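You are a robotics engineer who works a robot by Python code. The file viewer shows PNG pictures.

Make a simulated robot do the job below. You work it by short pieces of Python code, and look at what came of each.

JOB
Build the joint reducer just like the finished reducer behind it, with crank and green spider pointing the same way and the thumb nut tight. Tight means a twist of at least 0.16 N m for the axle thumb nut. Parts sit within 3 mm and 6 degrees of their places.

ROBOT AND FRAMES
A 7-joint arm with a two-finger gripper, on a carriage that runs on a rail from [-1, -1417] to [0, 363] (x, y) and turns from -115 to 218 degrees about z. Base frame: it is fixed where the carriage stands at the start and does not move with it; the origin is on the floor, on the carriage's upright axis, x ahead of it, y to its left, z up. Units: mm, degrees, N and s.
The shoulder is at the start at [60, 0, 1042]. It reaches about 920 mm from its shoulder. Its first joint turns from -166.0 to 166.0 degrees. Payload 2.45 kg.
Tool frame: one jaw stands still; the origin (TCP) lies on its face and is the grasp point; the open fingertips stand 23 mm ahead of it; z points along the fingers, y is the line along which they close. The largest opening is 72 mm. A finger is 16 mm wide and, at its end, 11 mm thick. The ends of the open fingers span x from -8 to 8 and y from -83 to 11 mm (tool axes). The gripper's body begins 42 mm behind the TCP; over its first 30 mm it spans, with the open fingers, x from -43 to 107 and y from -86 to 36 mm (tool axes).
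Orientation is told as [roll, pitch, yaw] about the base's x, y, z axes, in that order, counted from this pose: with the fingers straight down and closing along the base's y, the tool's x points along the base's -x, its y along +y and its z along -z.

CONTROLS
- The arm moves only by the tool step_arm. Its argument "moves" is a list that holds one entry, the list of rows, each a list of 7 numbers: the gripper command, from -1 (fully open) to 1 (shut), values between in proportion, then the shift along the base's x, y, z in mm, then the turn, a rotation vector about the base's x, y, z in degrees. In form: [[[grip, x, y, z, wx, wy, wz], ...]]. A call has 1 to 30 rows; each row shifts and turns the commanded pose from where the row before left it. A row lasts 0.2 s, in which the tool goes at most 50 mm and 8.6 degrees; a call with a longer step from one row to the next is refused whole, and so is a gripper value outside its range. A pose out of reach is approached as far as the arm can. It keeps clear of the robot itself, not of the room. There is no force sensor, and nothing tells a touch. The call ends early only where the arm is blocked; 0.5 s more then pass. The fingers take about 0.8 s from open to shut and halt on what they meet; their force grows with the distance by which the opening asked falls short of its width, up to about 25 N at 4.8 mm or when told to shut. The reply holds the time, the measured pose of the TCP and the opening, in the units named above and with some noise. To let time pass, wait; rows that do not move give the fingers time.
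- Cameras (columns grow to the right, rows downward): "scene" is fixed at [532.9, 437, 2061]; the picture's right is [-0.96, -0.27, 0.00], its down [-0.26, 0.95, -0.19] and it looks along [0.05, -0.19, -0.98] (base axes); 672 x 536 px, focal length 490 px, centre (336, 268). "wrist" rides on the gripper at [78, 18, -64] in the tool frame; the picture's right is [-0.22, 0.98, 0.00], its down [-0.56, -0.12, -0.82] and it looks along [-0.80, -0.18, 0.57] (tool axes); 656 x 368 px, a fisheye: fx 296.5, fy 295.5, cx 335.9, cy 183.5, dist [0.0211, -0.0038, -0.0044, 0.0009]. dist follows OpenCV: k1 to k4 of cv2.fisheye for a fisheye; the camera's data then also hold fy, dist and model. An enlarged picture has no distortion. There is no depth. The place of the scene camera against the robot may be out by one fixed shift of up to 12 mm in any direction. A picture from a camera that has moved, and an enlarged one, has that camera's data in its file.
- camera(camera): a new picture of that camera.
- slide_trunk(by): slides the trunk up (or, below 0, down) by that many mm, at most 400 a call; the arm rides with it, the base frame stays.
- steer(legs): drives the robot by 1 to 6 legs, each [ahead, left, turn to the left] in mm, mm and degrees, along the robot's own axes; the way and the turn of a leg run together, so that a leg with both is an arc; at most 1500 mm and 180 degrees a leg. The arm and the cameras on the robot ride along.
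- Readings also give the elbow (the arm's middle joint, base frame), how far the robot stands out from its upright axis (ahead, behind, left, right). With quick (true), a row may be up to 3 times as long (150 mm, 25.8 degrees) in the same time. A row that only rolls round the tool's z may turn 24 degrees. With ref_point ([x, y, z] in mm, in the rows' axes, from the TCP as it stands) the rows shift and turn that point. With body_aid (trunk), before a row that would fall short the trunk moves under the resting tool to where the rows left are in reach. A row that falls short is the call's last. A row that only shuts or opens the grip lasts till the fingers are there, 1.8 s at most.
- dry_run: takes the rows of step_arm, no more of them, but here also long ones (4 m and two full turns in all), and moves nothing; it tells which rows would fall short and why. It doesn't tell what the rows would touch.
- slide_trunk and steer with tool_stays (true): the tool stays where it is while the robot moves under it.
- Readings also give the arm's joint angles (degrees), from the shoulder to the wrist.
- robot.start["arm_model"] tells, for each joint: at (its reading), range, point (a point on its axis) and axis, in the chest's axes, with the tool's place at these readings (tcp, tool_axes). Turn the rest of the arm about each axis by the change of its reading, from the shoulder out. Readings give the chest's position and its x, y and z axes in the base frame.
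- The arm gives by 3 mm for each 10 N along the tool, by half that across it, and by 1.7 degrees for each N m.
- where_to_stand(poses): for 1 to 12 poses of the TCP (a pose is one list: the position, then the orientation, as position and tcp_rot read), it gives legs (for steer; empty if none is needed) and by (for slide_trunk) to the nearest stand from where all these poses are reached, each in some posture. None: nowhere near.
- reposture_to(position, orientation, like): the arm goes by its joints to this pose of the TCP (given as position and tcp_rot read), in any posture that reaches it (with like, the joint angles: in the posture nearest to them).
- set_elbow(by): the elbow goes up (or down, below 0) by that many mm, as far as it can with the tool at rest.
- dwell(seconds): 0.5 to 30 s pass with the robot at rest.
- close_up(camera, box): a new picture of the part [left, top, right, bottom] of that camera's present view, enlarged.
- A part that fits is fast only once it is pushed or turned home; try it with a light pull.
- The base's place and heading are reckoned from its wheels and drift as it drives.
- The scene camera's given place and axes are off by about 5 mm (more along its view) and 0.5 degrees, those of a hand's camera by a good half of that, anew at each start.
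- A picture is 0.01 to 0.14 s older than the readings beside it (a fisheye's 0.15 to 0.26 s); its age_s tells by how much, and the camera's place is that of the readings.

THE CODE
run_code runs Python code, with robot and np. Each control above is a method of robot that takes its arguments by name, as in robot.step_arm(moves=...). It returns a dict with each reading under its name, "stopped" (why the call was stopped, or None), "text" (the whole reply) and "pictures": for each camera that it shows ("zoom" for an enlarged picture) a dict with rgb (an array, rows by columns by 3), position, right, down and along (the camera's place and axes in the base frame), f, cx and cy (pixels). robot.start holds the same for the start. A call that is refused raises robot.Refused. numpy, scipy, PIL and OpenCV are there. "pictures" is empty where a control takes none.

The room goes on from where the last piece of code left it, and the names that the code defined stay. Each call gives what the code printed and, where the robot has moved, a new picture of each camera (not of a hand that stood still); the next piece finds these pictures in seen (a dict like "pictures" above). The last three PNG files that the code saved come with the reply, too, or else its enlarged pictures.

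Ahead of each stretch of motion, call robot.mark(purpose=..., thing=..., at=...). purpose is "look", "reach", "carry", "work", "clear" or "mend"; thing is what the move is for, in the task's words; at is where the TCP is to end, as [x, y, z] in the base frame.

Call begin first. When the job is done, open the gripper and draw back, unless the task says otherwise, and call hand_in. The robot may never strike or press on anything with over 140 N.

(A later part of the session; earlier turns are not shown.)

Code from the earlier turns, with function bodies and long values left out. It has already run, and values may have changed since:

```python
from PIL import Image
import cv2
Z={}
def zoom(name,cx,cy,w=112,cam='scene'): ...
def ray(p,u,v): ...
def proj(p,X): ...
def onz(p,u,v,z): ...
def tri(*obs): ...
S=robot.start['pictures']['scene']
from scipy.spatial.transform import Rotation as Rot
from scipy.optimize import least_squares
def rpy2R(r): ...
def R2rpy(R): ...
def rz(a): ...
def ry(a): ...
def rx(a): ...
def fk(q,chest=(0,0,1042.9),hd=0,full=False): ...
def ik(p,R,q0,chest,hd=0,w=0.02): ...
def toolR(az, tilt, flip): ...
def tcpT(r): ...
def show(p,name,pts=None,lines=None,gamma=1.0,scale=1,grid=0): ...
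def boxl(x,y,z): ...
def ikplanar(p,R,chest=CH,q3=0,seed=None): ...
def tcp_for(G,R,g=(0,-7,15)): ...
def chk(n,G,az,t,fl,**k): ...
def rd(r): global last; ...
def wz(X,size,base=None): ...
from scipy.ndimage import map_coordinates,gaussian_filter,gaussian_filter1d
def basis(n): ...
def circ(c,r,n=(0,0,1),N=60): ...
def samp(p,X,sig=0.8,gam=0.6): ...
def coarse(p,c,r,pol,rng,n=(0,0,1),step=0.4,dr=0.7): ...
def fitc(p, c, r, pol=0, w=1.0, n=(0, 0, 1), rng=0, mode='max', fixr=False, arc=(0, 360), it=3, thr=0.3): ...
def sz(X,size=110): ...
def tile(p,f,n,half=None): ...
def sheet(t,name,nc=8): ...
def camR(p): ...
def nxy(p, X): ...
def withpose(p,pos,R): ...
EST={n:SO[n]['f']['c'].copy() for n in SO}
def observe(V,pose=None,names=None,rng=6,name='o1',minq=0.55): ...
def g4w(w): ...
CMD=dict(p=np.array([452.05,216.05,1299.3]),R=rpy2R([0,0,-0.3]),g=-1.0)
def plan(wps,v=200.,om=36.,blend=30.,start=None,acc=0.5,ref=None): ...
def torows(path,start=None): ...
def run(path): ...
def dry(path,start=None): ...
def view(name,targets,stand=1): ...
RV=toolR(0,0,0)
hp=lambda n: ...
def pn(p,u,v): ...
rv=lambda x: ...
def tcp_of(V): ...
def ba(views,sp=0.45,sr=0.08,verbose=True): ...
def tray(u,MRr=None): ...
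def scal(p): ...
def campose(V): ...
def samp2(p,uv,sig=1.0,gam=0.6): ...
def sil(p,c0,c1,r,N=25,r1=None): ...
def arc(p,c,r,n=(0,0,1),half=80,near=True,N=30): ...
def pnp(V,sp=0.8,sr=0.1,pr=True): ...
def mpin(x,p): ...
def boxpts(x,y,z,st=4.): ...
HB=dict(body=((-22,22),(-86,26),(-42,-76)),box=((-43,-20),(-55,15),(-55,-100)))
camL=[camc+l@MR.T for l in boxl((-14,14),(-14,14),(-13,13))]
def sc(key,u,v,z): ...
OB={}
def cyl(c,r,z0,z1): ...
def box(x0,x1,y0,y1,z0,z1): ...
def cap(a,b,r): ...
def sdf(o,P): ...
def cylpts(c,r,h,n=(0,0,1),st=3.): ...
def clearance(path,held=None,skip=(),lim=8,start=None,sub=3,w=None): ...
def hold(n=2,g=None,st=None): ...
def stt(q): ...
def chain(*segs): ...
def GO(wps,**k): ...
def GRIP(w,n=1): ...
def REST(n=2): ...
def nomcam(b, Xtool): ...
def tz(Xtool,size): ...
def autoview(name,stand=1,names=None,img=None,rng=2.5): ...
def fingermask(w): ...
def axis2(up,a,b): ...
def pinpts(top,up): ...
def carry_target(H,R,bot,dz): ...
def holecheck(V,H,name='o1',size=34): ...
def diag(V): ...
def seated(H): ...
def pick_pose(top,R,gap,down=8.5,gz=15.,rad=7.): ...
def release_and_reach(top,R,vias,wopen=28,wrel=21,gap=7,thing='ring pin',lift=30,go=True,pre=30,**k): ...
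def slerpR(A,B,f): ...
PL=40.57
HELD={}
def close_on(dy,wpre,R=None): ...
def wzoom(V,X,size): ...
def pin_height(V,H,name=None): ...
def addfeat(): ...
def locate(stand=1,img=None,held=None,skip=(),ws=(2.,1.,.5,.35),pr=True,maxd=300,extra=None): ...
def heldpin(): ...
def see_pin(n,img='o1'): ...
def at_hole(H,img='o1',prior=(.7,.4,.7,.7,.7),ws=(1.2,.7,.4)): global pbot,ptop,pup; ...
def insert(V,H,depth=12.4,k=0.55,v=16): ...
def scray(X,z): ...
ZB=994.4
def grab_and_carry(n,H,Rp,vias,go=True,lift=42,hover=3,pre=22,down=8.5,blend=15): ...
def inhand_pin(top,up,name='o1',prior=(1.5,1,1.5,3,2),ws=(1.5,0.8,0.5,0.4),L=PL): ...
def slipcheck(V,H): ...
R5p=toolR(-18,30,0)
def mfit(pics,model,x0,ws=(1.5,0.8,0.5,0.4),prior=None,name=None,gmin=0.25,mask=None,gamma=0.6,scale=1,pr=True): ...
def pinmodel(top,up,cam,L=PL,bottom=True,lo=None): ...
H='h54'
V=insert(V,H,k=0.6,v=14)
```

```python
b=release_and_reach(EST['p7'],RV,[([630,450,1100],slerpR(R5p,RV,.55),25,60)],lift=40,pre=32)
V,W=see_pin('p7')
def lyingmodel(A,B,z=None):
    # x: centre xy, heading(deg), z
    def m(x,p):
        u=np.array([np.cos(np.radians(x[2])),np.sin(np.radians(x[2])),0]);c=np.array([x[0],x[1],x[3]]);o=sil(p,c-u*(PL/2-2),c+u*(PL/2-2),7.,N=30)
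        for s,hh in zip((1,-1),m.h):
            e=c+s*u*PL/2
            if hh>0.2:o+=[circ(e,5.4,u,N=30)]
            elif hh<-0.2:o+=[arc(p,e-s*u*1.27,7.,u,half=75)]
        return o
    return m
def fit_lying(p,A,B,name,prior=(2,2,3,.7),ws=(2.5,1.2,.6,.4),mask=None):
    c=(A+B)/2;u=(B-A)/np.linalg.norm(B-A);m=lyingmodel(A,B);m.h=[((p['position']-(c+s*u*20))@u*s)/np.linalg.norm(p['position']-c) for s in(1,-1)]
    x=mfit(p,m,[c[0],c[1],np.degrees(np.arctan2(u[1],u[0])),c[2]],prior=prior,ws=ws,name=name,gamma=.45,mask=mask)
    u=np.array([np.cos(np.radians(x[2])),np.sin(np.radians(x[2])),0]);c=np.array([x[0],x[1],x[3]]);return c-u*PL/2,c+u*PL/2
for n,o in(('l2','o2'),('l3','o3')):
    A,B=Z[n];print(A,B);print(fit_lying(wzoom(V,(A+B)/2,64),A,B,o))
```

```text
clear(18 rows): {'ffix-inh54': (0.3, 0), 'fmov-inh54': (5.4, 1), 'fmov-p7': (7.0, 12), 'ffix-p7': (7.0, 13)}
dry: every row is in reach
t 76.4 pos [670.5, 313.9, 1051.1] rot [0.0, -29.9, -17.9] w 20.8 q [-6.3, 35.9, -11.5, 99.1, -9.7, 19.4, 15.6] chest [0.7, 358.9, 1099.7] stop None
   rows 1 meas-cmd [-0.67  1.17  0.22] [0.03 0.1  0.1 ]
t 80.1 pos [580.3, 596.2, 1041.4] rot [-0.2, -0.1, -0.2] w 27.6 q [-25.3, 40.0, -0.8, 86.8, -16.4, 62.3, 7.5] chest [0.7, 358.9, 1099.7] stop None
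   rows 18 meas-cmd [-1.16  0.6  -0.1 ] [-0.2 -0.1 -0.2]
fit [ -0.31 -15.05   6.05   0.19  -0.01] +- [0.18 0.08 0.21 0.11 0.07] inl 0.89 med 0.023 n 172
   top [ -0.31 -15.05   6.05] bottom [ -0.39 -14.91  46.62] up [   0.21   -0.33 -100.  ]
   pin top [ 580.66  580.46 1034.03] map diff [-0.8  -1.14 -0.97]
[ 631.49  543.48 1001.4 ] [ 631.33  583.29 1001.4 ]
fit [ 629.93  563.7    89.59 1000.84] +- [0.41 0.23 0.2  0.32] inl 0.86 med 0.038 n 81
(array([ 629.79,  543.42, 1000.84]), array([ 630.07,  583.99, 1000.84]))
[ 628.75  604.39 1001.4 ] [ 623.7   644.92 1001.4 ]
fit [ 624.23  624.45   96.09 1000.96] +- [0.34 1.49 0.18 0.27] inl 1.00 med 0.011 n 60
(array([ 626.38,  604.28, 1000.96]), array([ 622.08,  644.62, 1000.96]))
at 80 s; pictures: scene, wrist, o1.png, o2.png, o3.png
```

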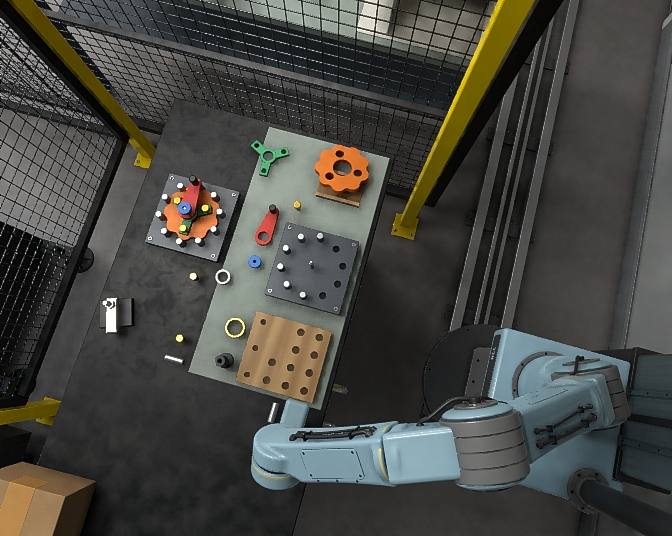

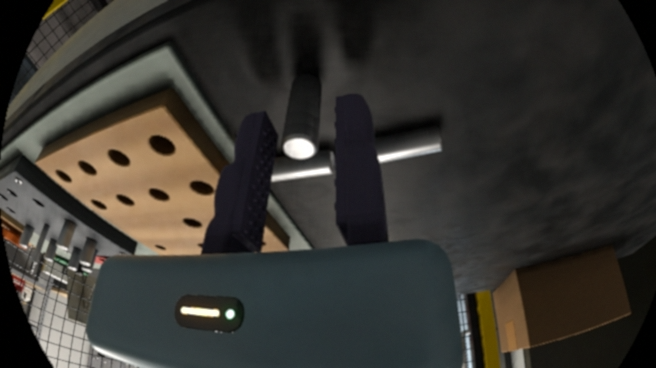

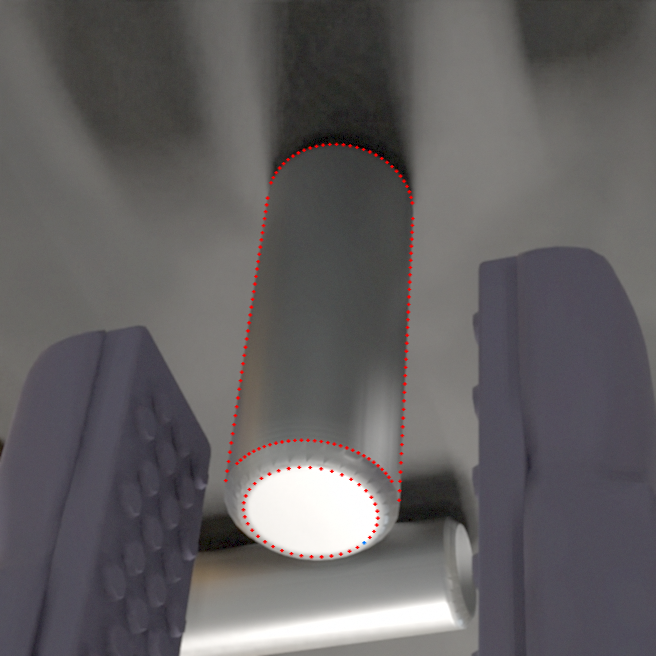

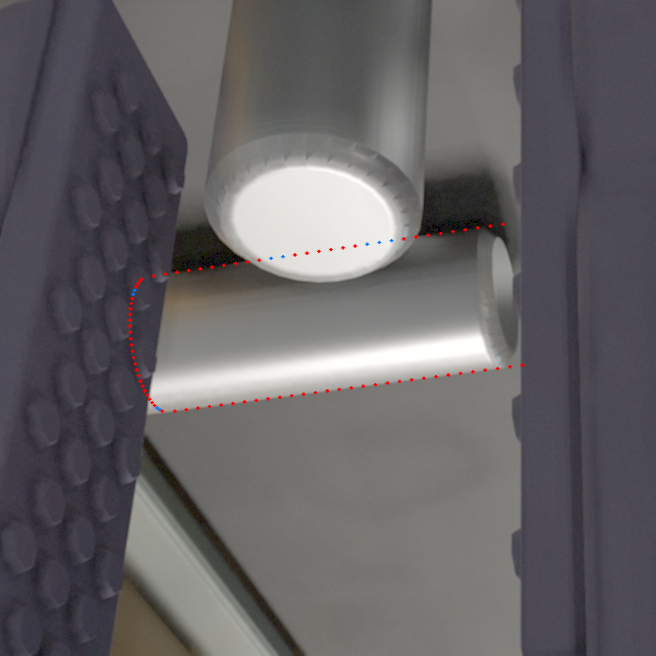

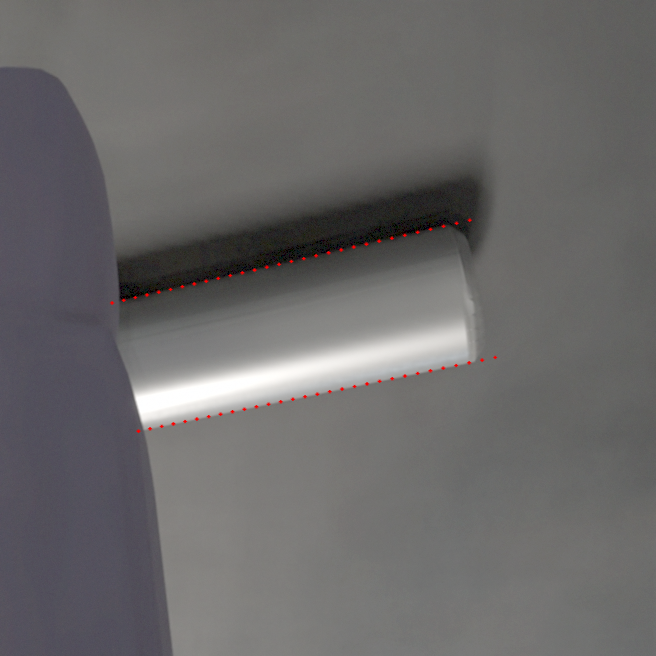

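```python
OFF=np.array([-0.8,0.1,-0.7])
H='h234';grab_and_carry('p7',H,RV,[],lift=46,pre=20,blend=15)
V=at_hole(H,prior=(1.,.4,1.,.5,.5),ws=(1,.7,.4))
```

```text
clear(20 rows): {'held-table': (2.4, 0), 'held-plate': (4.2, 16)}
dry: every row is in reach
t 81.4 pos [580.2, 589.0, 1040.9] rot [-0.2, 0.0, -0.1] w 12.4 q [-24.6, 39.6, -0.8, 87.7, -16.3, 61.8, 7.0] chest [0.7, 358.9, 1099.7] stop None
   rows 5 meas-cmd [-1.26  1.02 -0.6 ] [-0.2  0.  -0.1]
t 85.5 pos [596.9, 206.5, 1068.3] rot [-0.2, 0.0, -0.1] w 12.4 q [13.6, 36.4, -3.0, 88.5, -15.6, 64.6, -34.8] chest [0.8, 358.9, 1099.7] stop None
   rows 20 meas-cmd [-0.98  0.73 -0.  ] [-0.2  0.  -0.1]
fit [-0.84 -6.84  5.71  0.08 -0.18] +- [0.26 0.1  0.28 0.16 0.11] inl 0.88 med 0.024 n 115
   top [-0.84 -6.84  5.71] bottom [-0.99 -6.83 46.28] up [   0.36   -0.01 -100.  ]
fit [ 0.33 -0.58  0.47] +- [0.03 0.02 0.04] inl 0.87 med 0.085 n 409
    ['h18', 'h54', 'h90', 'h126', 'h162', 'h198', 'h234', 'h342', 's0', 'q0', 'axle'] true-cmd [-0.79 -0.33 -0.22] read-true [-0.35  1.03  0.43]
   seen hole - map [-0.04  0.  ]
pin bottom - hole [ 0.56 -0.67  3.85] lean [-0.18  0.2  57.3 ] | by cmd [ 0.59 -0.07  3.35]
at 86 s; pictures: scene, wrist, o1.png, o2.png, o3.png
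```

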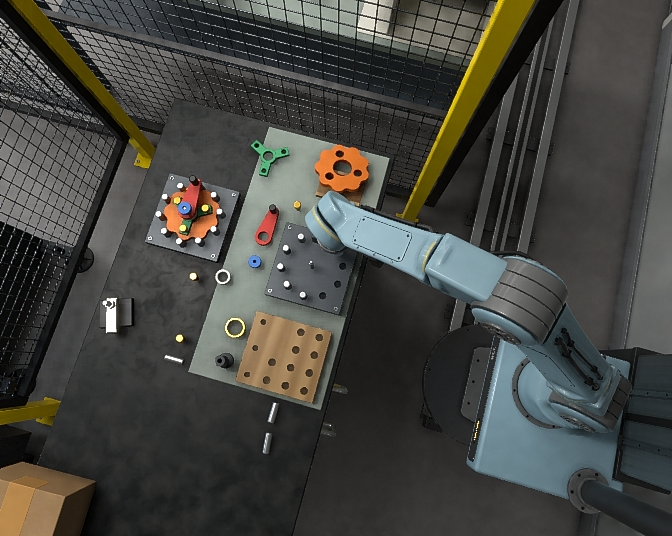

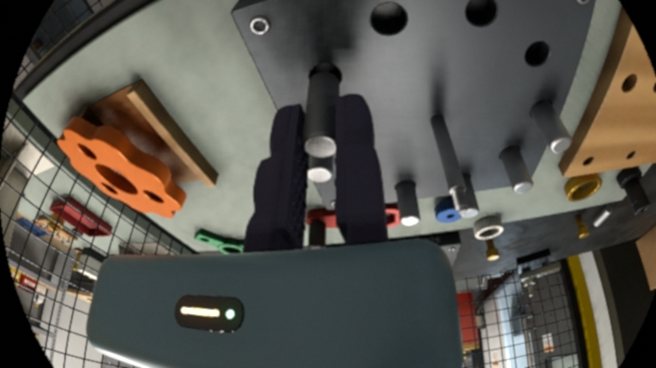

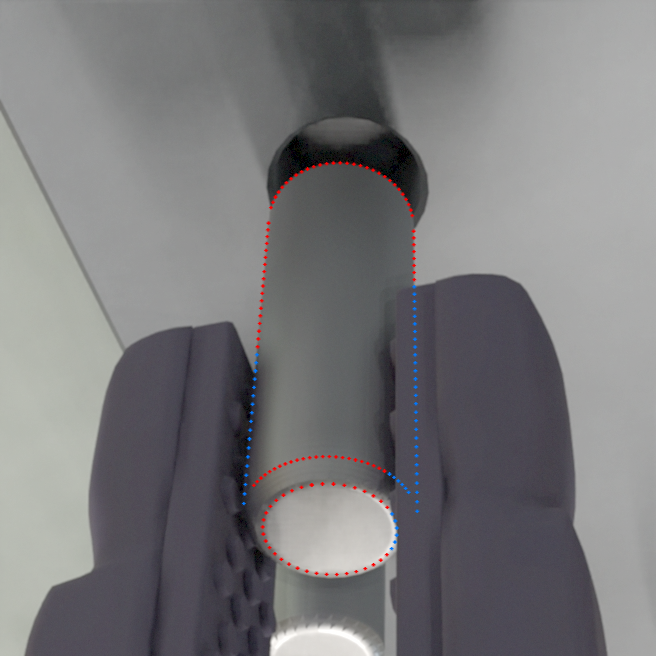

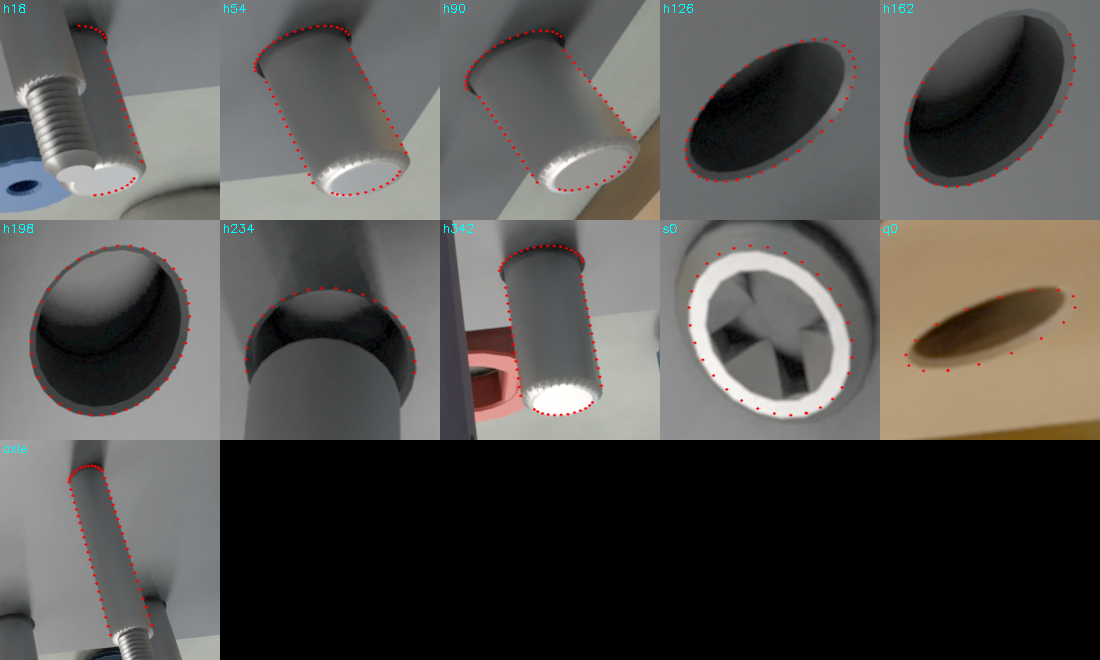

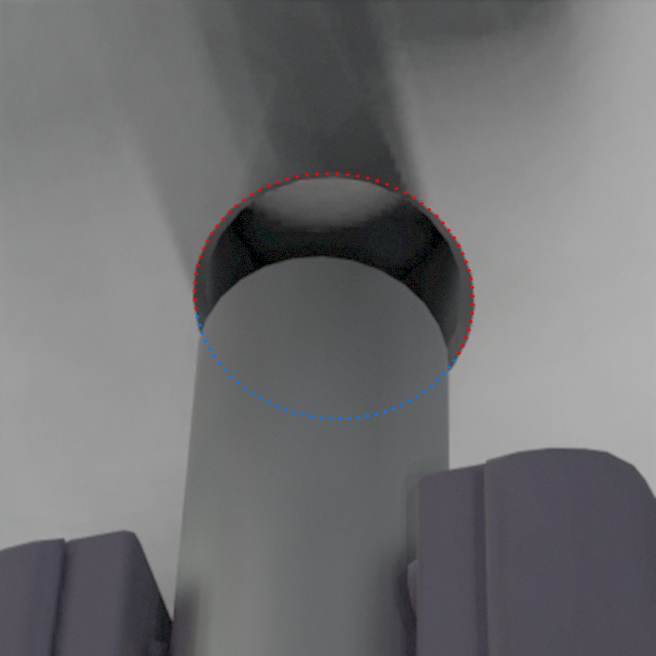

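```python
ZD1=wzoom(V,[633,25,1022],190)
V=insert(V,H,k=0.6,v=16)
seated('h234')
LY={}
for n,o in(('l2','o1'),('l3','o2'),('l1','o3')):
    A,B=Z[n]
    if n=='l1':A,B=B,A
    def m(x,p):
        u=np.array([np.cos(np.radians(x[2])),np.sin(np.radians(x[2])),0]);c=np.array([x[0],x[1],ZB+7]);o=sil(p,c-u*(PL/2-2),c+u*(PL/2-2),7.,N=30)
        return o+[arc(p,c+s*u*(PL/2-1.27),7.,u,half=60) for s in(1,-1)]
    c=(A+B)/2;u=B-A
    x=mfit(scal(sz(c,90)),m,[c[0],c[1],np.degrees(np.arctan2(u[1],u[0]))],ws=(1.5,.8,.5),name=o,gamma=.45);LY[n]=x
```

```text
lateral [-0.58  0.43  0.  ]
clear(10 rows): {}
t 87.6 pos [596.5, 206.3, 1053.3] rot [-0.4, -0.2, -0.2] w 12.4 q [13.6, 37.2, -3.0, 90.0, -14.7, 61.4, -33.7] chest [0.9, 358.7, 1099.7] stop None
   rows 10 meas-cmd [-0.8   0.11  1.04] [-0.4 -0.2 -0.2]
fit [-0.02  0.13 -0.16] +- [0.03 0.02 0.04] inl 0.88 med 0.082 n 409
    ['h18', 'h54', 'h90', 'h126', 'h162', 'h198', 'h342', 's0', 's1', 'q0', 'axle'] true-cmd [-1.15  0.25 -0.36] read-true [-0.02  0.19  1.56]
slip [ 0.03 -0.02 -0.  ] [-0.02 -0.06] pin top - hole [-0.52  0.44 28.26]
fit [631.45 563.33  89.38] +- [0.03 0.03 0.13] inl 0.91 med 0.075 n 120
fit [626.1  624.92  96.08] +- [0.03 0.03 0.14] inl 0.91 med 0.081 n 117
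fit [862.86 515.81  -0.35] +- [0.04 0.02 0.13] inl 0.80 med 0.068 n 114
at 88 s; pictures: scene, wrist, o1.png, o2.png, o3.png
```

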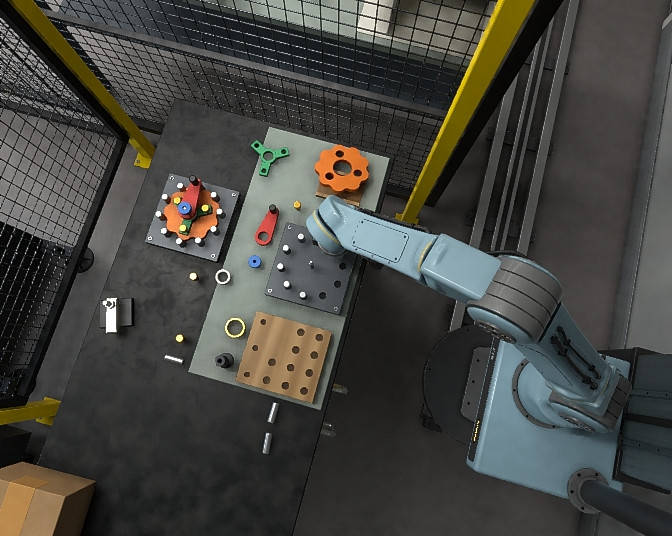

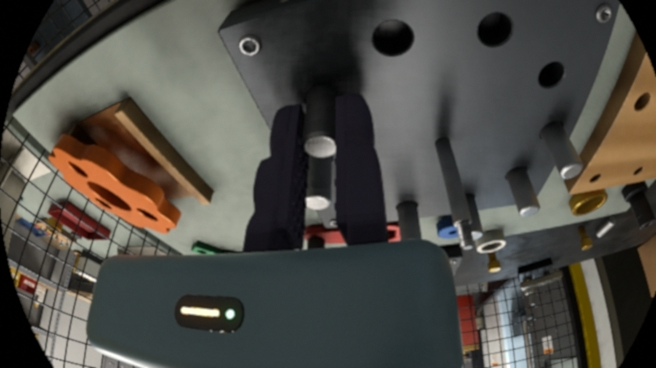

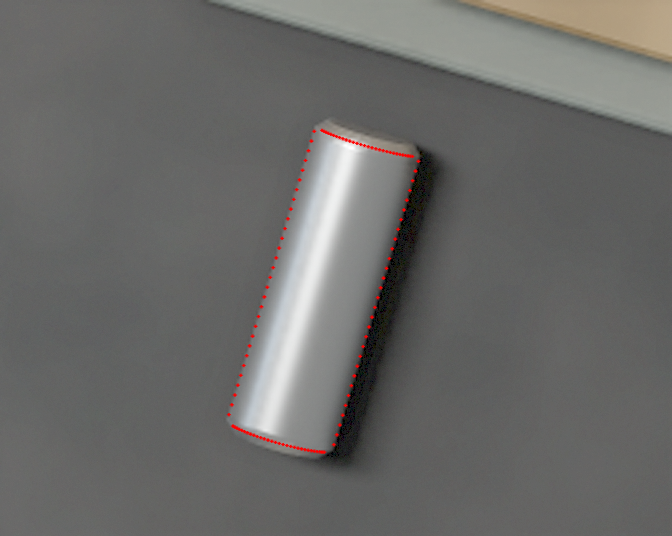

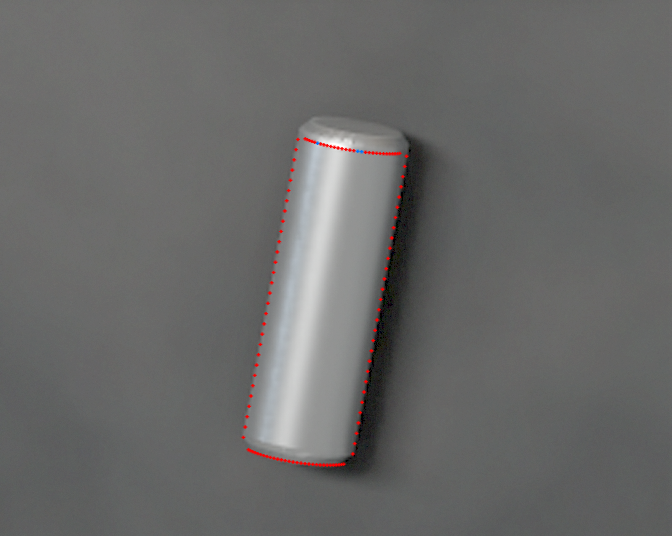

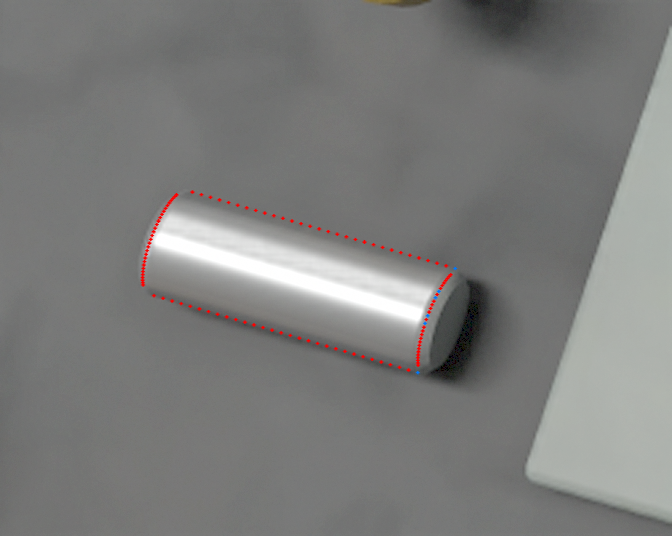

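```python
GT=np.array([1.,-7.,20.3])
def lying(n,th,bias=(-1.2,-1.5)):
    x=LY[n];u=np.array([np.cos(np.radians(x[2])),np.sin(np.radians(x[2])),0]);c=np.array([x[0]+bias[0],x[1]+bias[1],ZB+7])
    R=toolR(x[2],th,0);end=c-u*PL/2;T=end+8*u-R@GT;return R,T,end,u
def simq(path,q0=None,every=3):
    q=np.array(q0 if q0 is not None else last['joint angles'],float);ch=np.array([0,360,1099.5]);out=[]
    for i,(p,R,g) in enumerate(path):
        q,e,er=ik(p,R,q,ch,w=0.05)
        if i%every==0 or i==len(path)-1:out.append(np.r_[i,q,e].round(0))
    print(np.array(out,int));return q
def release_path(wrel=21,lift=30):
    c=CMD['p'];R_=CMD['R'];side=R_@np.array([0,2.,0]);return [(c+side+[0,0,3],R_,wrel,2),(c+side+[0,0,lift],R_,wrel,14)]
def gpose(G,R,g=GT): return np.array(G,float)-R@g
Ra,Ta,end,u=lying('l2',25)
Tpre=Ta+Ra@np.array([0,7,0])+[0,0,6]-OFF
st0=dict(CMD,g=g4w(21))
p1_=plan(release_path(lift=36)+[([590,380,1105],slerpR(RV,Ra,.5),25,70),(Tpre+[0,0,36],Ra,28,18),(Tpre,Ra,28)],start=st0,v=170,acc=.7,om=38)
clearance(p1_,start=st0);q=simq(p1_)
top=Ra.T@(end-Ta);up=-Ra.T@u;print(top,up)
Rb=toolR(-45,65,180);print(Rb@up)
Tb=carry_target(EST['h198'],Rb,top-PL*up,3)
st1=dict(p=Ta,R=Ra,g=1.)
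p2_=plan([(Ta+[0,0,50],Ra,None,25),(gpose([560,400,1115],slerpR(Ra,Rb,.6)),slerpR(Ra,Rb,.6),None,70),(Tb+[0,0,30],Rb,None,16),(Tb,Rb)],start=st1,v=170,acc=.8,om=38,ref=GT)
clearance(p2_,start=st1,held=pinpts(top,up),w=13.4,skip=('l2',));q=simq(p2_,q)
dry(p1_+p2_)
```

```text
clear(18 rows): {'ffix-inh234': (0.7, 0), 'fmov-inh234': (4.9, 1), 'fmov-l2': (6.3, 17), 'ffix-l2': (7.4, 17)}
[[  0  14  37  -3  89 -15  63 -34   0]
 [  3  14  33   1  90 -15  65 -41   0]
 [  6  14  30  10  95 -12  60 -54   0]
 [  9  14  31  19  96  -9  56 -67   0]
 [ 12  12  37  28  93  -9  54 -80   0]
 [ 15  10  44  33  89 -12  52 -91   0]
 [ 17  10  46  33  90 -11  50 -90   0]]
[ 8.25 -7.   16.92] [ 0.91  0.   -0.42]
[-0. -0.  1.]
clear(19 rows): {'held-table': (1.6, 0), 'ffix-table': (3.0, 0), 'fmov-table': (3.0, 0), 'held-plate': (3.6, 18)}
[[   0    9   47   33   89  -12   51  -91    0]
 [   3    8   40   31   88  -17   57  -92    0]
 [   6    3   30   23   97  -32   57  -90    0]
 [   9   -3   22   14  108  -52   52  -83    0]
 [  12   -7   20    4  120  -85   46  -64    0]
 [  15   -3   25   -3  129 -133   54  -38    0]
 [  18   -2   30   -3  131 -143   60  -32    0]]
dry: every row is in reach
at 88 s; pictures: scene, wrist
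```

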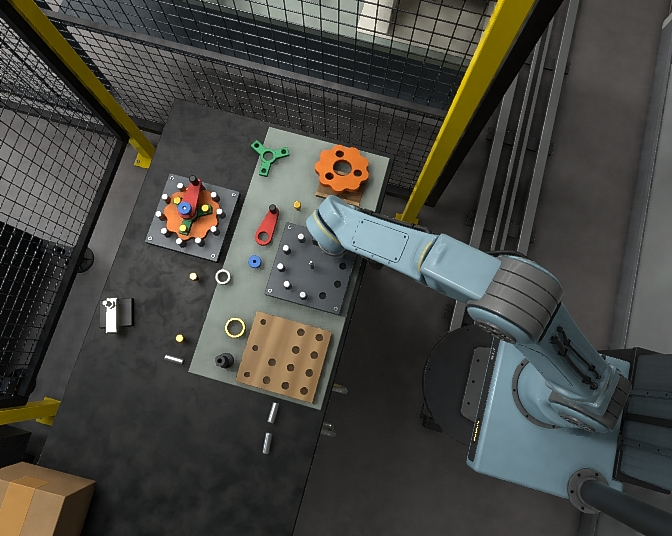

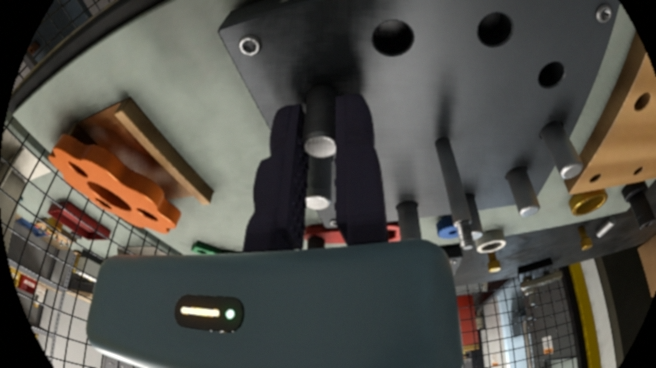

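```python
def do_release_reach(path,thing,T,wrel=21,rest=3,nxt=None):
    robot.mark(purpose='clear',thing=thing,at=[float(x) for x in CMD['p']+[0,0,30]]);run(chain(GRIP(wrel)))
    robot.mark(purpose='reach',thing=nxt or thing,at=[float(x) for x in T]);run(path+REST(rest)(stt(path[-1])))
do_release_reach(p1_,'ring pin',Ta)
def see_lying(end,u,img='o1',ws=(3,1.5,.8,.4)):
    V=locate(img='o2',maxd=0,pr=False);R=V['R'];top=R.T@(end-V['p']);up=-R.T@u;zt=R.T@[0,0,1.];side=np.cross(zt,up)
    z=tz(top-up*PL/2,56)
    def ax(x): return np.cos(np.radians(x[3]))*up+np.sin(np.radians(x[3]))*side
    def m(x,p):
        n=ax(x);c=x[:3];return sil(p,c-2*n,c-(PL-2)*n,7.,N=36)+[arc(p,c-(PL-1.27)*n,7.,n,half=75),circ(c,5.4,n,N=40),arc(p,c-1.27*n,7.,n,half=60)]
    x=mfit(z,m,np.r_[top,0],ws=ws,prior=(2,2,2,2),name=img,mask=fingermask(last['width']),gamma=.5)
    HELD.update(top=x[:3],up=ax(x));W=V['p']+R@x[:3];print('   end',W,'diff',W-end,'heading off',x[3],'tool',x[:3]);return V,W
V,W=see_lying(end,u)
```

```text
t 88.2 pos [595.6, 207.2, 1052.2] rot [0.0, 0.0, -0.2] w 20.5 q [13.8, 37.3, -2.7, 89.9, -14.4, 61.7, -34.1] chest [0.8, 358.9, 1099.7] stop None
   rows 1 meas-cmd [-1.7   1.01 -0.06] [ 0.   0.  -0.2]
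t 92.5 pos [617.9, 544.0, 1026.1] rot [0.0, -25.1, 89.2] w 27.3 q [9.5, 46.0, 33.3, 90.1, -11.5, 49.6, -89.9] chest [0.8, 358.9, 1099.7] stop None
   rows 21 meas-cmd [ 1.06  2.08 -0.82] [ 0.1  -0.   -0.18]
fit [  9.3  -13.42  21.38   0.19] +- [0.23 0.09 0.26 0.12] inl 0.95 med 0.033 n 154
   end [ 630.22  543.18 1002.17] diff [0.18 1.63 0.77] heading off 0.18725947742729415 tool [  9.3  -13.42  21.38]
at 93 s; pictures: scene, wrist, o1.png
```

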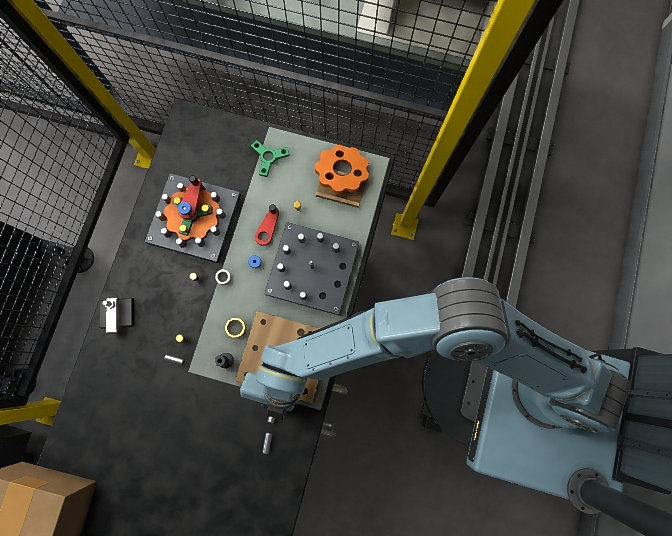

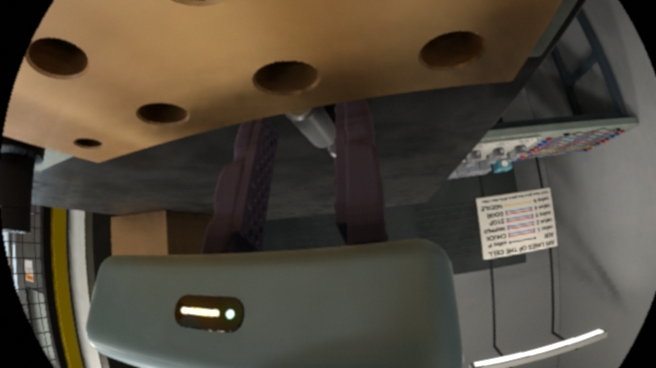

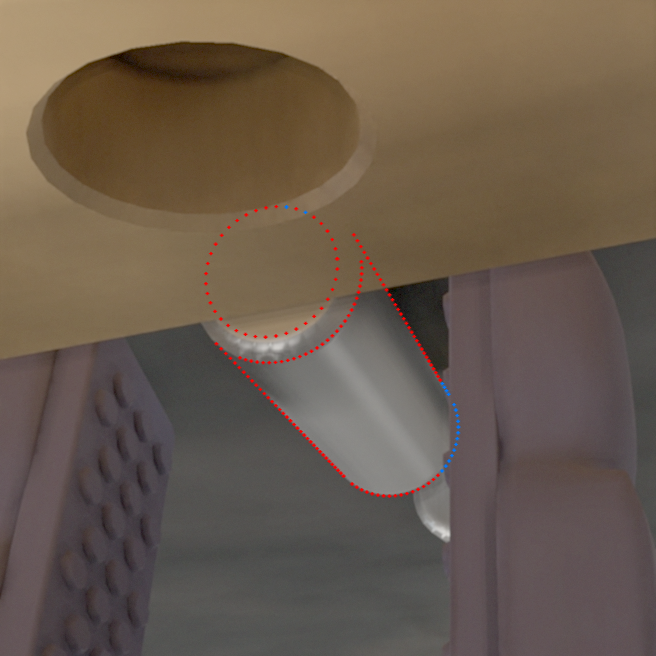

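```python
def grab_lying(n,H,Rb,viaG,lift=50,go=True,hover=3.5,f=.6,pre=30):
    t,u=HELD['top'].copy(),HELD['up'];R=CMD['R'];td=GT+[0,-.4,0]+8*u;sh=t-td
    a=chain(GO([(CMD['p']+R@sh,R,18)],v=22,acc=.25),REST(1),GRIP(0))
    u=u*[1,0,1];u/=np.linalg.norm(u);t=td+[0,.5,0];st=stt(a[-1])
    # turn the placing pose so that the pin is exactly upright
    w=Rb@u;Rb=Rot.from_rotvec(np.cross(w,[0,0,1.])).as_matrix()@Rb
    T=carry_target(EST[H],Rb,t-PL*u,hover)-OFF;Rm=slerpR(R,Rb,f)
    b=plan([(st['p']+[0,0,lift],R,None,25),(gpose(viaG,Rm),Rm,None,70),(T+[0,0,pre],Rb,None,16),(T,Rb)],start=st,v=170,acc=.8,om=38,ref=GT);b+=REST(3)(stt(b[-1]))
    cl=clearance(b,held=pinpts(t,u),w=13.4,start=st,skip=(n,));dry(a+b)
    assert all(q[0]>2.5 for k,q in cl.items() if k[1] not in('table','plate','mat'))
    if go:
        run(a);assert 10<last['width']<15,'grip'
        OB.pop(n);robot.mark(purpose='carry',thing='ring pin',at=[float(x) for x in T-[0,0,12+hover]]);run(b);HELD.update(top=t,up=u)
    return b
H='h198';grab_lying('l2',H,Rb,[560,400,1115])
V=at_hole(H,prior=(1.,.4,1.,1.5,1.),ws=(1.5,1,.7,.4))
```

```text
clear(22 rows): {'held-table': (3.7, 0), 'held-plate': (4.8, 21), 'ffix-table': (5.2, 0), 'fmov-table': (5.2, 0)}
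dry: every row is in reach
t 93.8 pos [622.1, 543.5, 1023.2] rot [0.0, -25.1, 89.2] w 13.1 q [9.1, 46.9, 33.1, 88.8, -11.9, 50.0, -90.1] chest [0.7, 358.9, 1099.7] stop None
   rows 5 meas-cmd [-0.73  0.71  0.77] [ 0.1  -0.   -0.18]
t 98.3 pos [555.6, 240.1, 1063.0] rot [-0.4, 64.7, 134.6] w 0.0 q [-5.7, 30.1, -7.3, 130.8, -142.9, 57.3, -29.3] chest [0.7, 358.9, 1100.0] stop None
   rows 22 meas-cmd [-0.83 -0.06  0.55] [ 0.27  0.03 -0.04]
fit [ 8.37 -7.1  16.79 -0.08  0.  ] +- [0.4  0.14 0.54 1.08 0.74] inl 0.85 med 0.070 n 27
   top [ 8.37 -7.1  16.79] bottom [-28.38  -7.05  33.99] up [ 90.57  -0.13 -42.39]
fit [-1.11 -0.44  0.04] +- [0.03 0.01 0.04] inl 0.87 med 0.070 n 504
    ['h18', 'h54', 'h90', 'h126', 'h234', 'h270', 'h306', 'h342', 's0', 'q0', 'axle'] true-cmd [-2.34 -0.5  -0.87] read-true [0.99 0.57 0.64]
   seen hole - map [ 0.01 -0.11]
pin bottom - hole [-1.51 -0.35  3.45] lean [ 0.06 -0.16 57.3 ] | by cmd [0.04 0.12 3.66]
at 98 s; pictures: scene, wrist, o1.png, o2.png, o3.png
```

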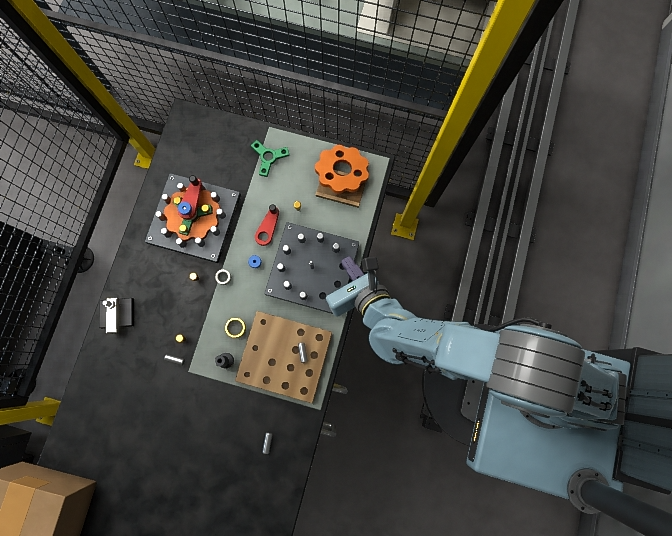

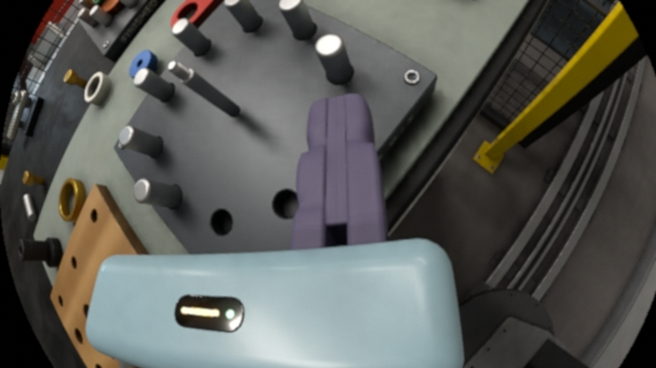

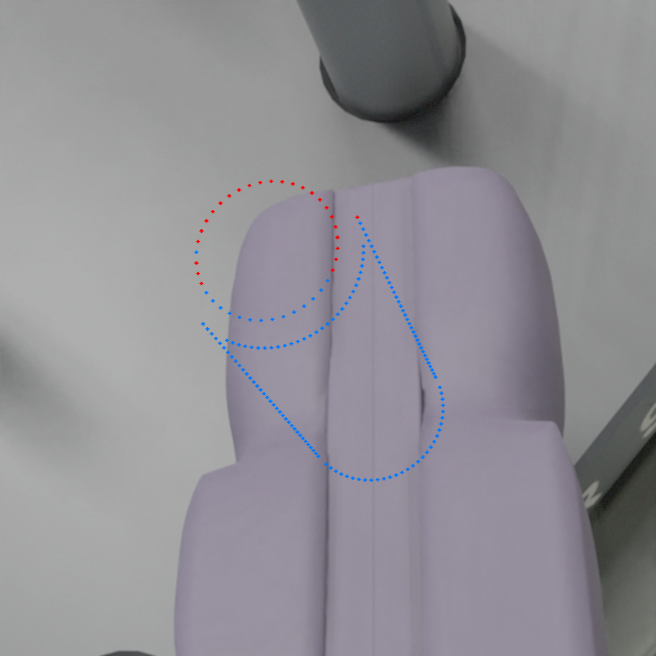

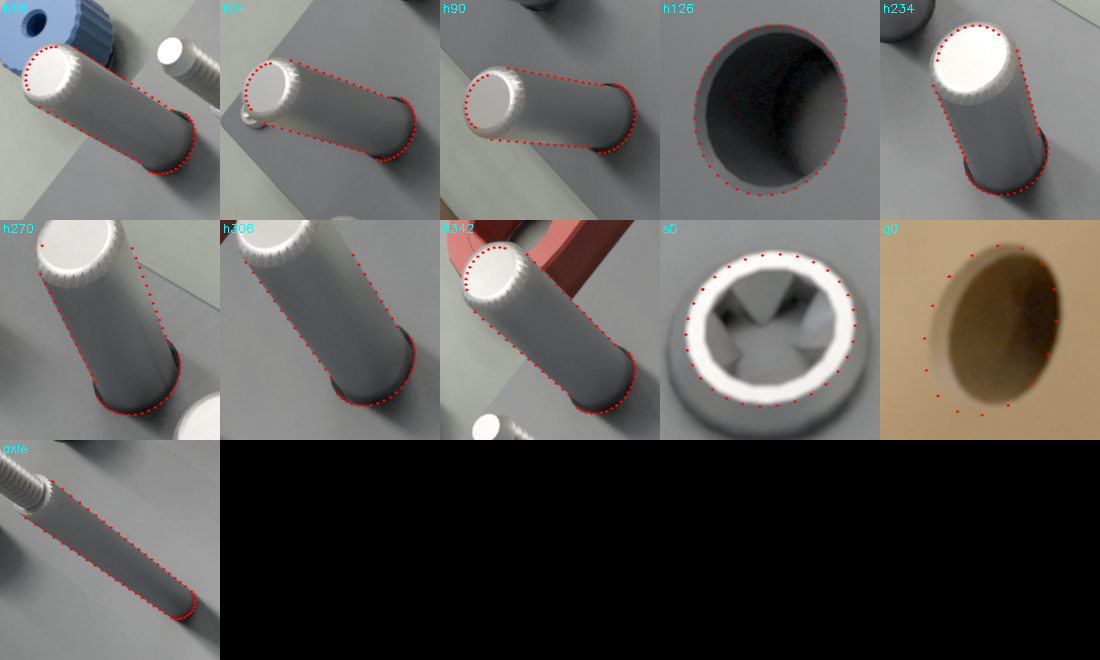

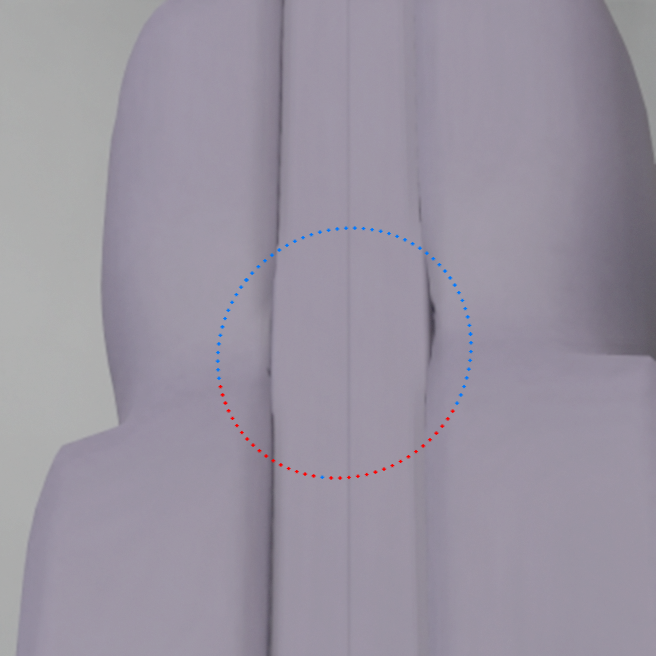

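```python
X=onz(scal(S),303,353,1021);print(X)
zf=scal(sz(X,110));show(zf,'o1',gamma=.6,grid=50)
zh=scal(sz([530,270,1090],210));
pT,RT=V['p'],V['R']
L=sum([boxl(*b) for b in HB.values()],[])+camL
show(zh,'o2',gamma=.55,lines=[pT+l@RT.T for l in L])
```

```text
[ 605.01  431.04 1021.  ]
at 98 s; pictures: o1.png, o2.png
```

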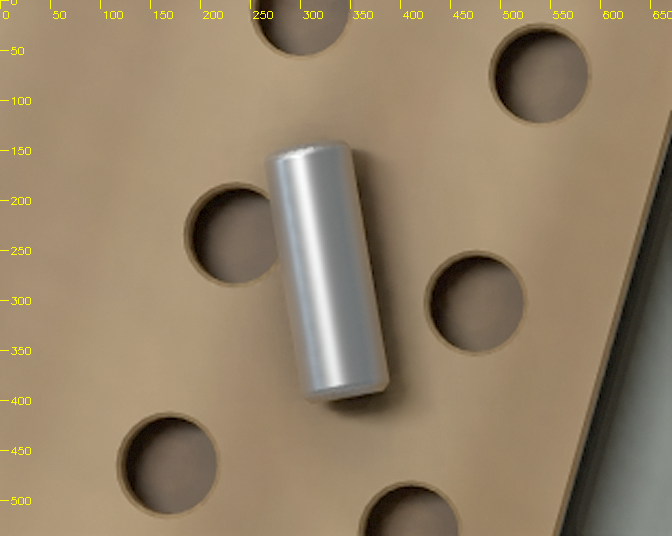

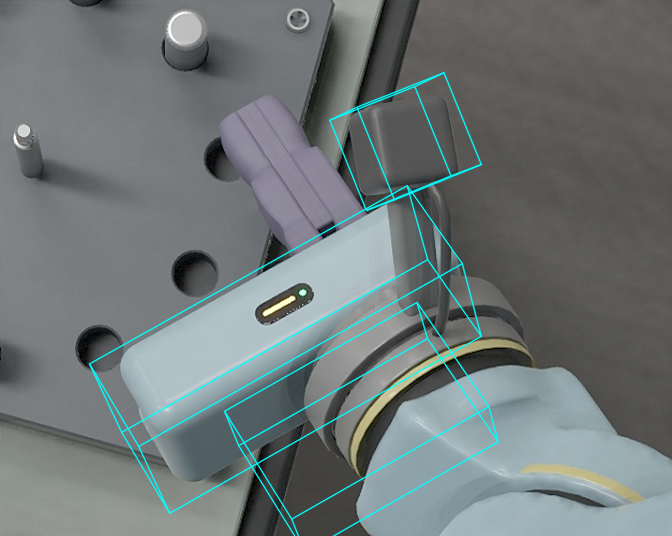

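```python
def m(x,p):
    u=np.array([np.cos(np.radians(x[2])),np.sin(np.radians(x[2])),0]);c=np.array([x[0],x[1],1021.1]);o=sil(p,c-u*(PL/2-2),c+u*(PL/2-2),7.,N=30)
    return o+[arc(p,c+s*u*(PL/2-1.27),7.,u,half=60) for s in(1,-1)]
A=onz(zf,308,146,1021);B=onz(zf,347,395,1021);c=(A+B)/2
LY['l2']=mfit(zf,m,[c[0],c[1],np.degrees(np.arctan2(*(B-A)[1::-1]))],ws=(1.5,.8,.5),name='o3')
LZ=dict(l2=1021.1,l3=ZB+7,l1=ZB+7);TH=28.
def gt(th,deep=6.6):
    s,c=np.sin(np.radians(th)),np.cos(np.radians(th));return np.array([8-deep/s/2,-7.,23-deep/c/2])
GT=gt(TH);print(GT)
def lying(n,th,bias=(-1.0,-0.5)):
    x=LY[n];u=np.array([np.cos(np.radians(x[2])),np.sin(np.radians(x[2])),0]);c=np.array([x[0]+bias[0],x[1]+bias[1],LZ[n]])
    OB[n]=cap(c-u*15,c+u*15,7.5)
    R=toolR(x[2],th,0);end=c-u*PL/2;T=c-R@GT;return R,T,end,u
Ra,Ta,end,u=lying('l2',TH,bias=(-.5,0))
Tpre=Ta+Ra@np.array([0,7,0])+[0,0,5]-OFF
c=CMD['p'];Rm=slerpR(CMD['R'],Ra,.5)
p1_=plan([(c+[-4,4,24],CMD['R'],4,12),(gpose([570,340,1105],Rm),Rm,20,60),(Tpre+[0,0,30],Ra,28,16),(Tpre,Ra,28)],v=170,acc=.7,om=38,ref=GT)
cl=clearance(p1_);simq(p1_);dry(p1_)
assert all(q[0]>3 for q in cl.values())
robot.mark(purpose='mend',thing='ring pin',at=[float(x) for x in Ta]);run(p1_+REST(3)(stt(p1_[-1])))
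V,W=see_lying(end,u)
```

```text
fit [605.59 430.46 115.64] +- [0.03 0.03 0.12] inl 0.86 med 0.070 n 119
[ 0.97 -7.   19.26]
clear(18 rows): {'camera-inh90': (2.8, 17), 'ffix-rack': (5.7, 17), 'fmov-rack': (5.7, 17), 'ffix-l2': (5.8, 17), 'fmov-l2': (7.2, 17)}
[[   0   -6   29   -8  131 -142   57  -30    0]
 [   3   -6   22   -5  126 -115   42  -47    0]
 [   6    5   20   10  115  -65   40  -91    0]
 [   9   16   25   24  104  -39   54 -116    0]
 [  12   22   35   32   94  -27   68 -128    0]
 [  15   24   45   36   86  -20   76 -132    0]
 [  17   23   46   36   87  -19   74 -132    0]]
dry: every row is in reach
Traceback (most recent call last):
  File "code64", line 20, in <module>
    assert all(q[0]>3 for q in cl.values())
           ~~~^^^^^^^^^^^^^^^^^^^^^^^^^^^^^
AssertionError
at 98 s; pictures: scene, wrist, o3.png
```

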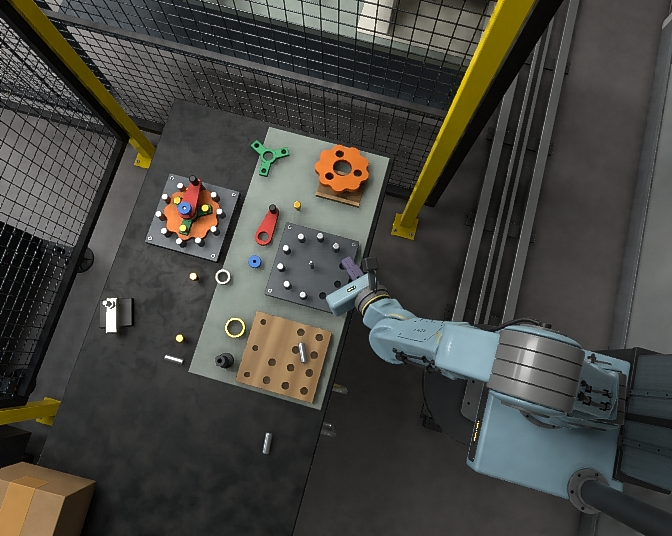

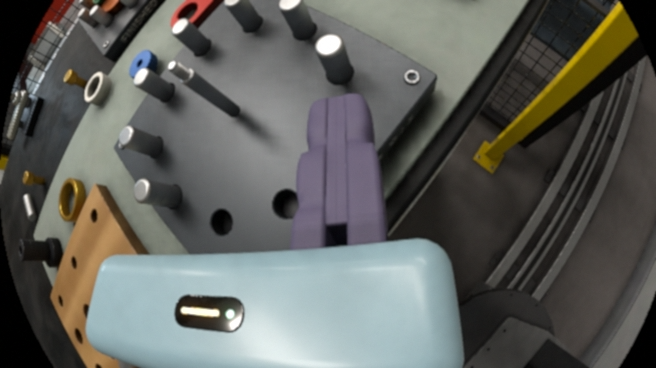

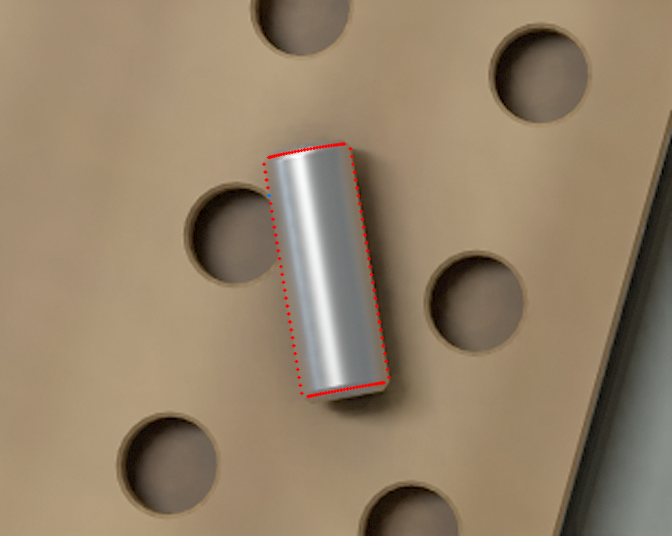

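```python
def gt(th,deep=6.6):
    s,c=np.sin(np.radians(th)),np.cos(np.radians(th));z8=23-deep/c;x1=max(-8,8-deep/s);xm=(8+x1)/2
    return np.array([xm,-7.,z8+(8-xm)*s/c])
TH=21.;GT=gt(TH);print(GT)
Ra,Ta,end,u=lying('l2',TH,bias=(-.5,0))
Tpre=Ta+Ra@np.array([0,7,0])+[0,0,5]-OFF
c=CMD['p'];Rm=slerpR(CMD['R'],Ra,.5)
p1_=plan([(c+[-4,4,24],CMD['R'],4,12),(gpose([570,340,1105],Rm,GT),Rm,20,60),(Tpre+[0,0,30],Ra,28,16),(Tpre,Ra,28)],v=170,acc=.7,om=38,ref=GT)
clearance(p1_+[(Ta,Ra,g4w(18))],lim=12);q=simq(p1_,every=30)
top=Ra.T@(end-Ta);up=-Ra.T@u
for az in(-28,-35,-42):
    Rb=toolR(az,90-TH,180);Tb=carry_target(EST['h198'],Rb,top-PL*up,3);st1=dict(p=Ta,R=Ra,g=1.);Rm=slerpR(Ra,Rb,.55)
    p2_=plan([(Ta+[0,0,40],Ra,None,20),(gpose([560,335,1100],Rm,GT),Rm,None,60),(Tb+[0,0,24],Rb,None,14),(Tb,Rb,None,0),(Tb-[0,0,11],Rb)],start=st1,v=120,acc=.8,om=32,ref=GT)
    clearance(p2_,start=st1,w=21,skip=('l2',),lim=12);simq(p2_,q,every=30);dry(p1_+p2_)
```

```text
[ 0. -7. 19.]
clear(18 rows): {'ffix-l2': (-0.5, 17), 'ffix-rack': (0.0, 17), 'fmov-rack': (0.0, 17), 'fmov-l2': (3.5, 17), 'camera-inh90': (10.4, 17)}
[[   0   -6   29   -8  131 -142   57  -30    0]
 [  16   21   44   34   89  -22   70 -127    0]]
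clear(22 rows): {'ffix-rack': (0.9, 0), 'fmov-rack': (0.9, 0), 'ffix-plate': (3.4, 21), 'fmov-plate': (3.4, 21), 'camera-inh90': (11.3, 0)}
[[   0   20   45   33   88  -23   70 -127    0]
 [  21   28   35   28  134 -164   72  -45   14]]
dry: every row is in reach
clear(22 rows): {'ffix-rack': (0.9, 0), 'fmov-rack': (0.9, 0), 'ffix-plate': (3.4, 21), 'fmov-plate': (3.4, 21), 'dbox-plate': (9.3, 21), 'camera-inh90': (11.3, 0), 'body-s1': (11.6, 21)}
[[   0   20   45   33   88  -23   70 -127    0]
 [  21   11   34    8  135 -164   73  -32    2]]
dry: every row is in reach
clear(21 rows): {'dbox-plate': (-0.7, 20), 'ffix-rack': (1.0, 0), 'fmov-rack': (1.0, 0), 'ffix-plate': (3.4, 20), 'fmov-plate': (3.4, 20), 'dbox-s1': (5.6, 20), 'camera-inh90': (11.4, 0), 'body-s1': (11.6, 20)}
[[   0   20   45   33   88  -23   70 -127    0]
 [  20    2   35    0  133 -155   71  -29    0]]
dry: every row is in reach
at 98 s; pictures: scene, wrist
```

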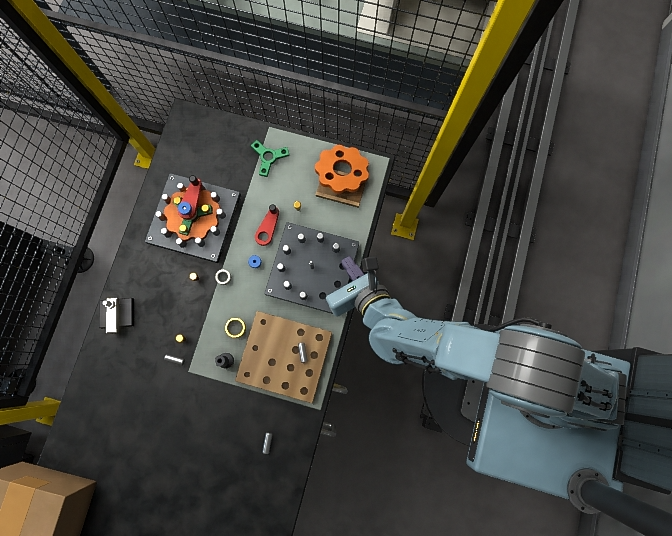

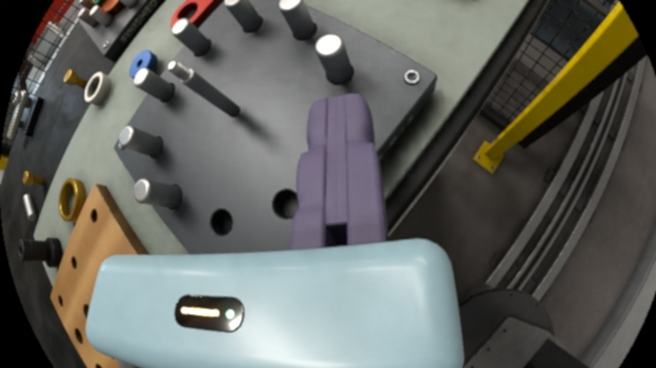

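```python
robot.mark(purpose='mend',thing='ring pin',at=[float(x) for x in Ta]);run(p1_+REST(3)(stt(p1_[-1])))
V,W=see_lying(end,u)
```

```text
t 102.4 pos [595.9, 420.4, 1043.8] rot [0.0, -21.0, 115.6] w 28.1 q [17.7, 42.8, 28.9, 89.3, -18.6, 69.6, -129.8] chest [0.4, 360.3, 1099.8] stop None
   rows 20 meas-cmd [-0.32  2.24 -0.74] [-0.   -0.   -0.04]
fit [ 19.39 -12.3   14.66   0.28] +- [0.14 0.07 0.16 0.1 ] inl 0.82 med 0.023 n 154
   end [ 612.1   412.99 1022.28] diff [-1.77  0.81  1.18] heading off 0.27634739060238406 tool [ 19.39 -12.3   14.66]
at 102 s; pictures: scene, wrist, o1.png
```

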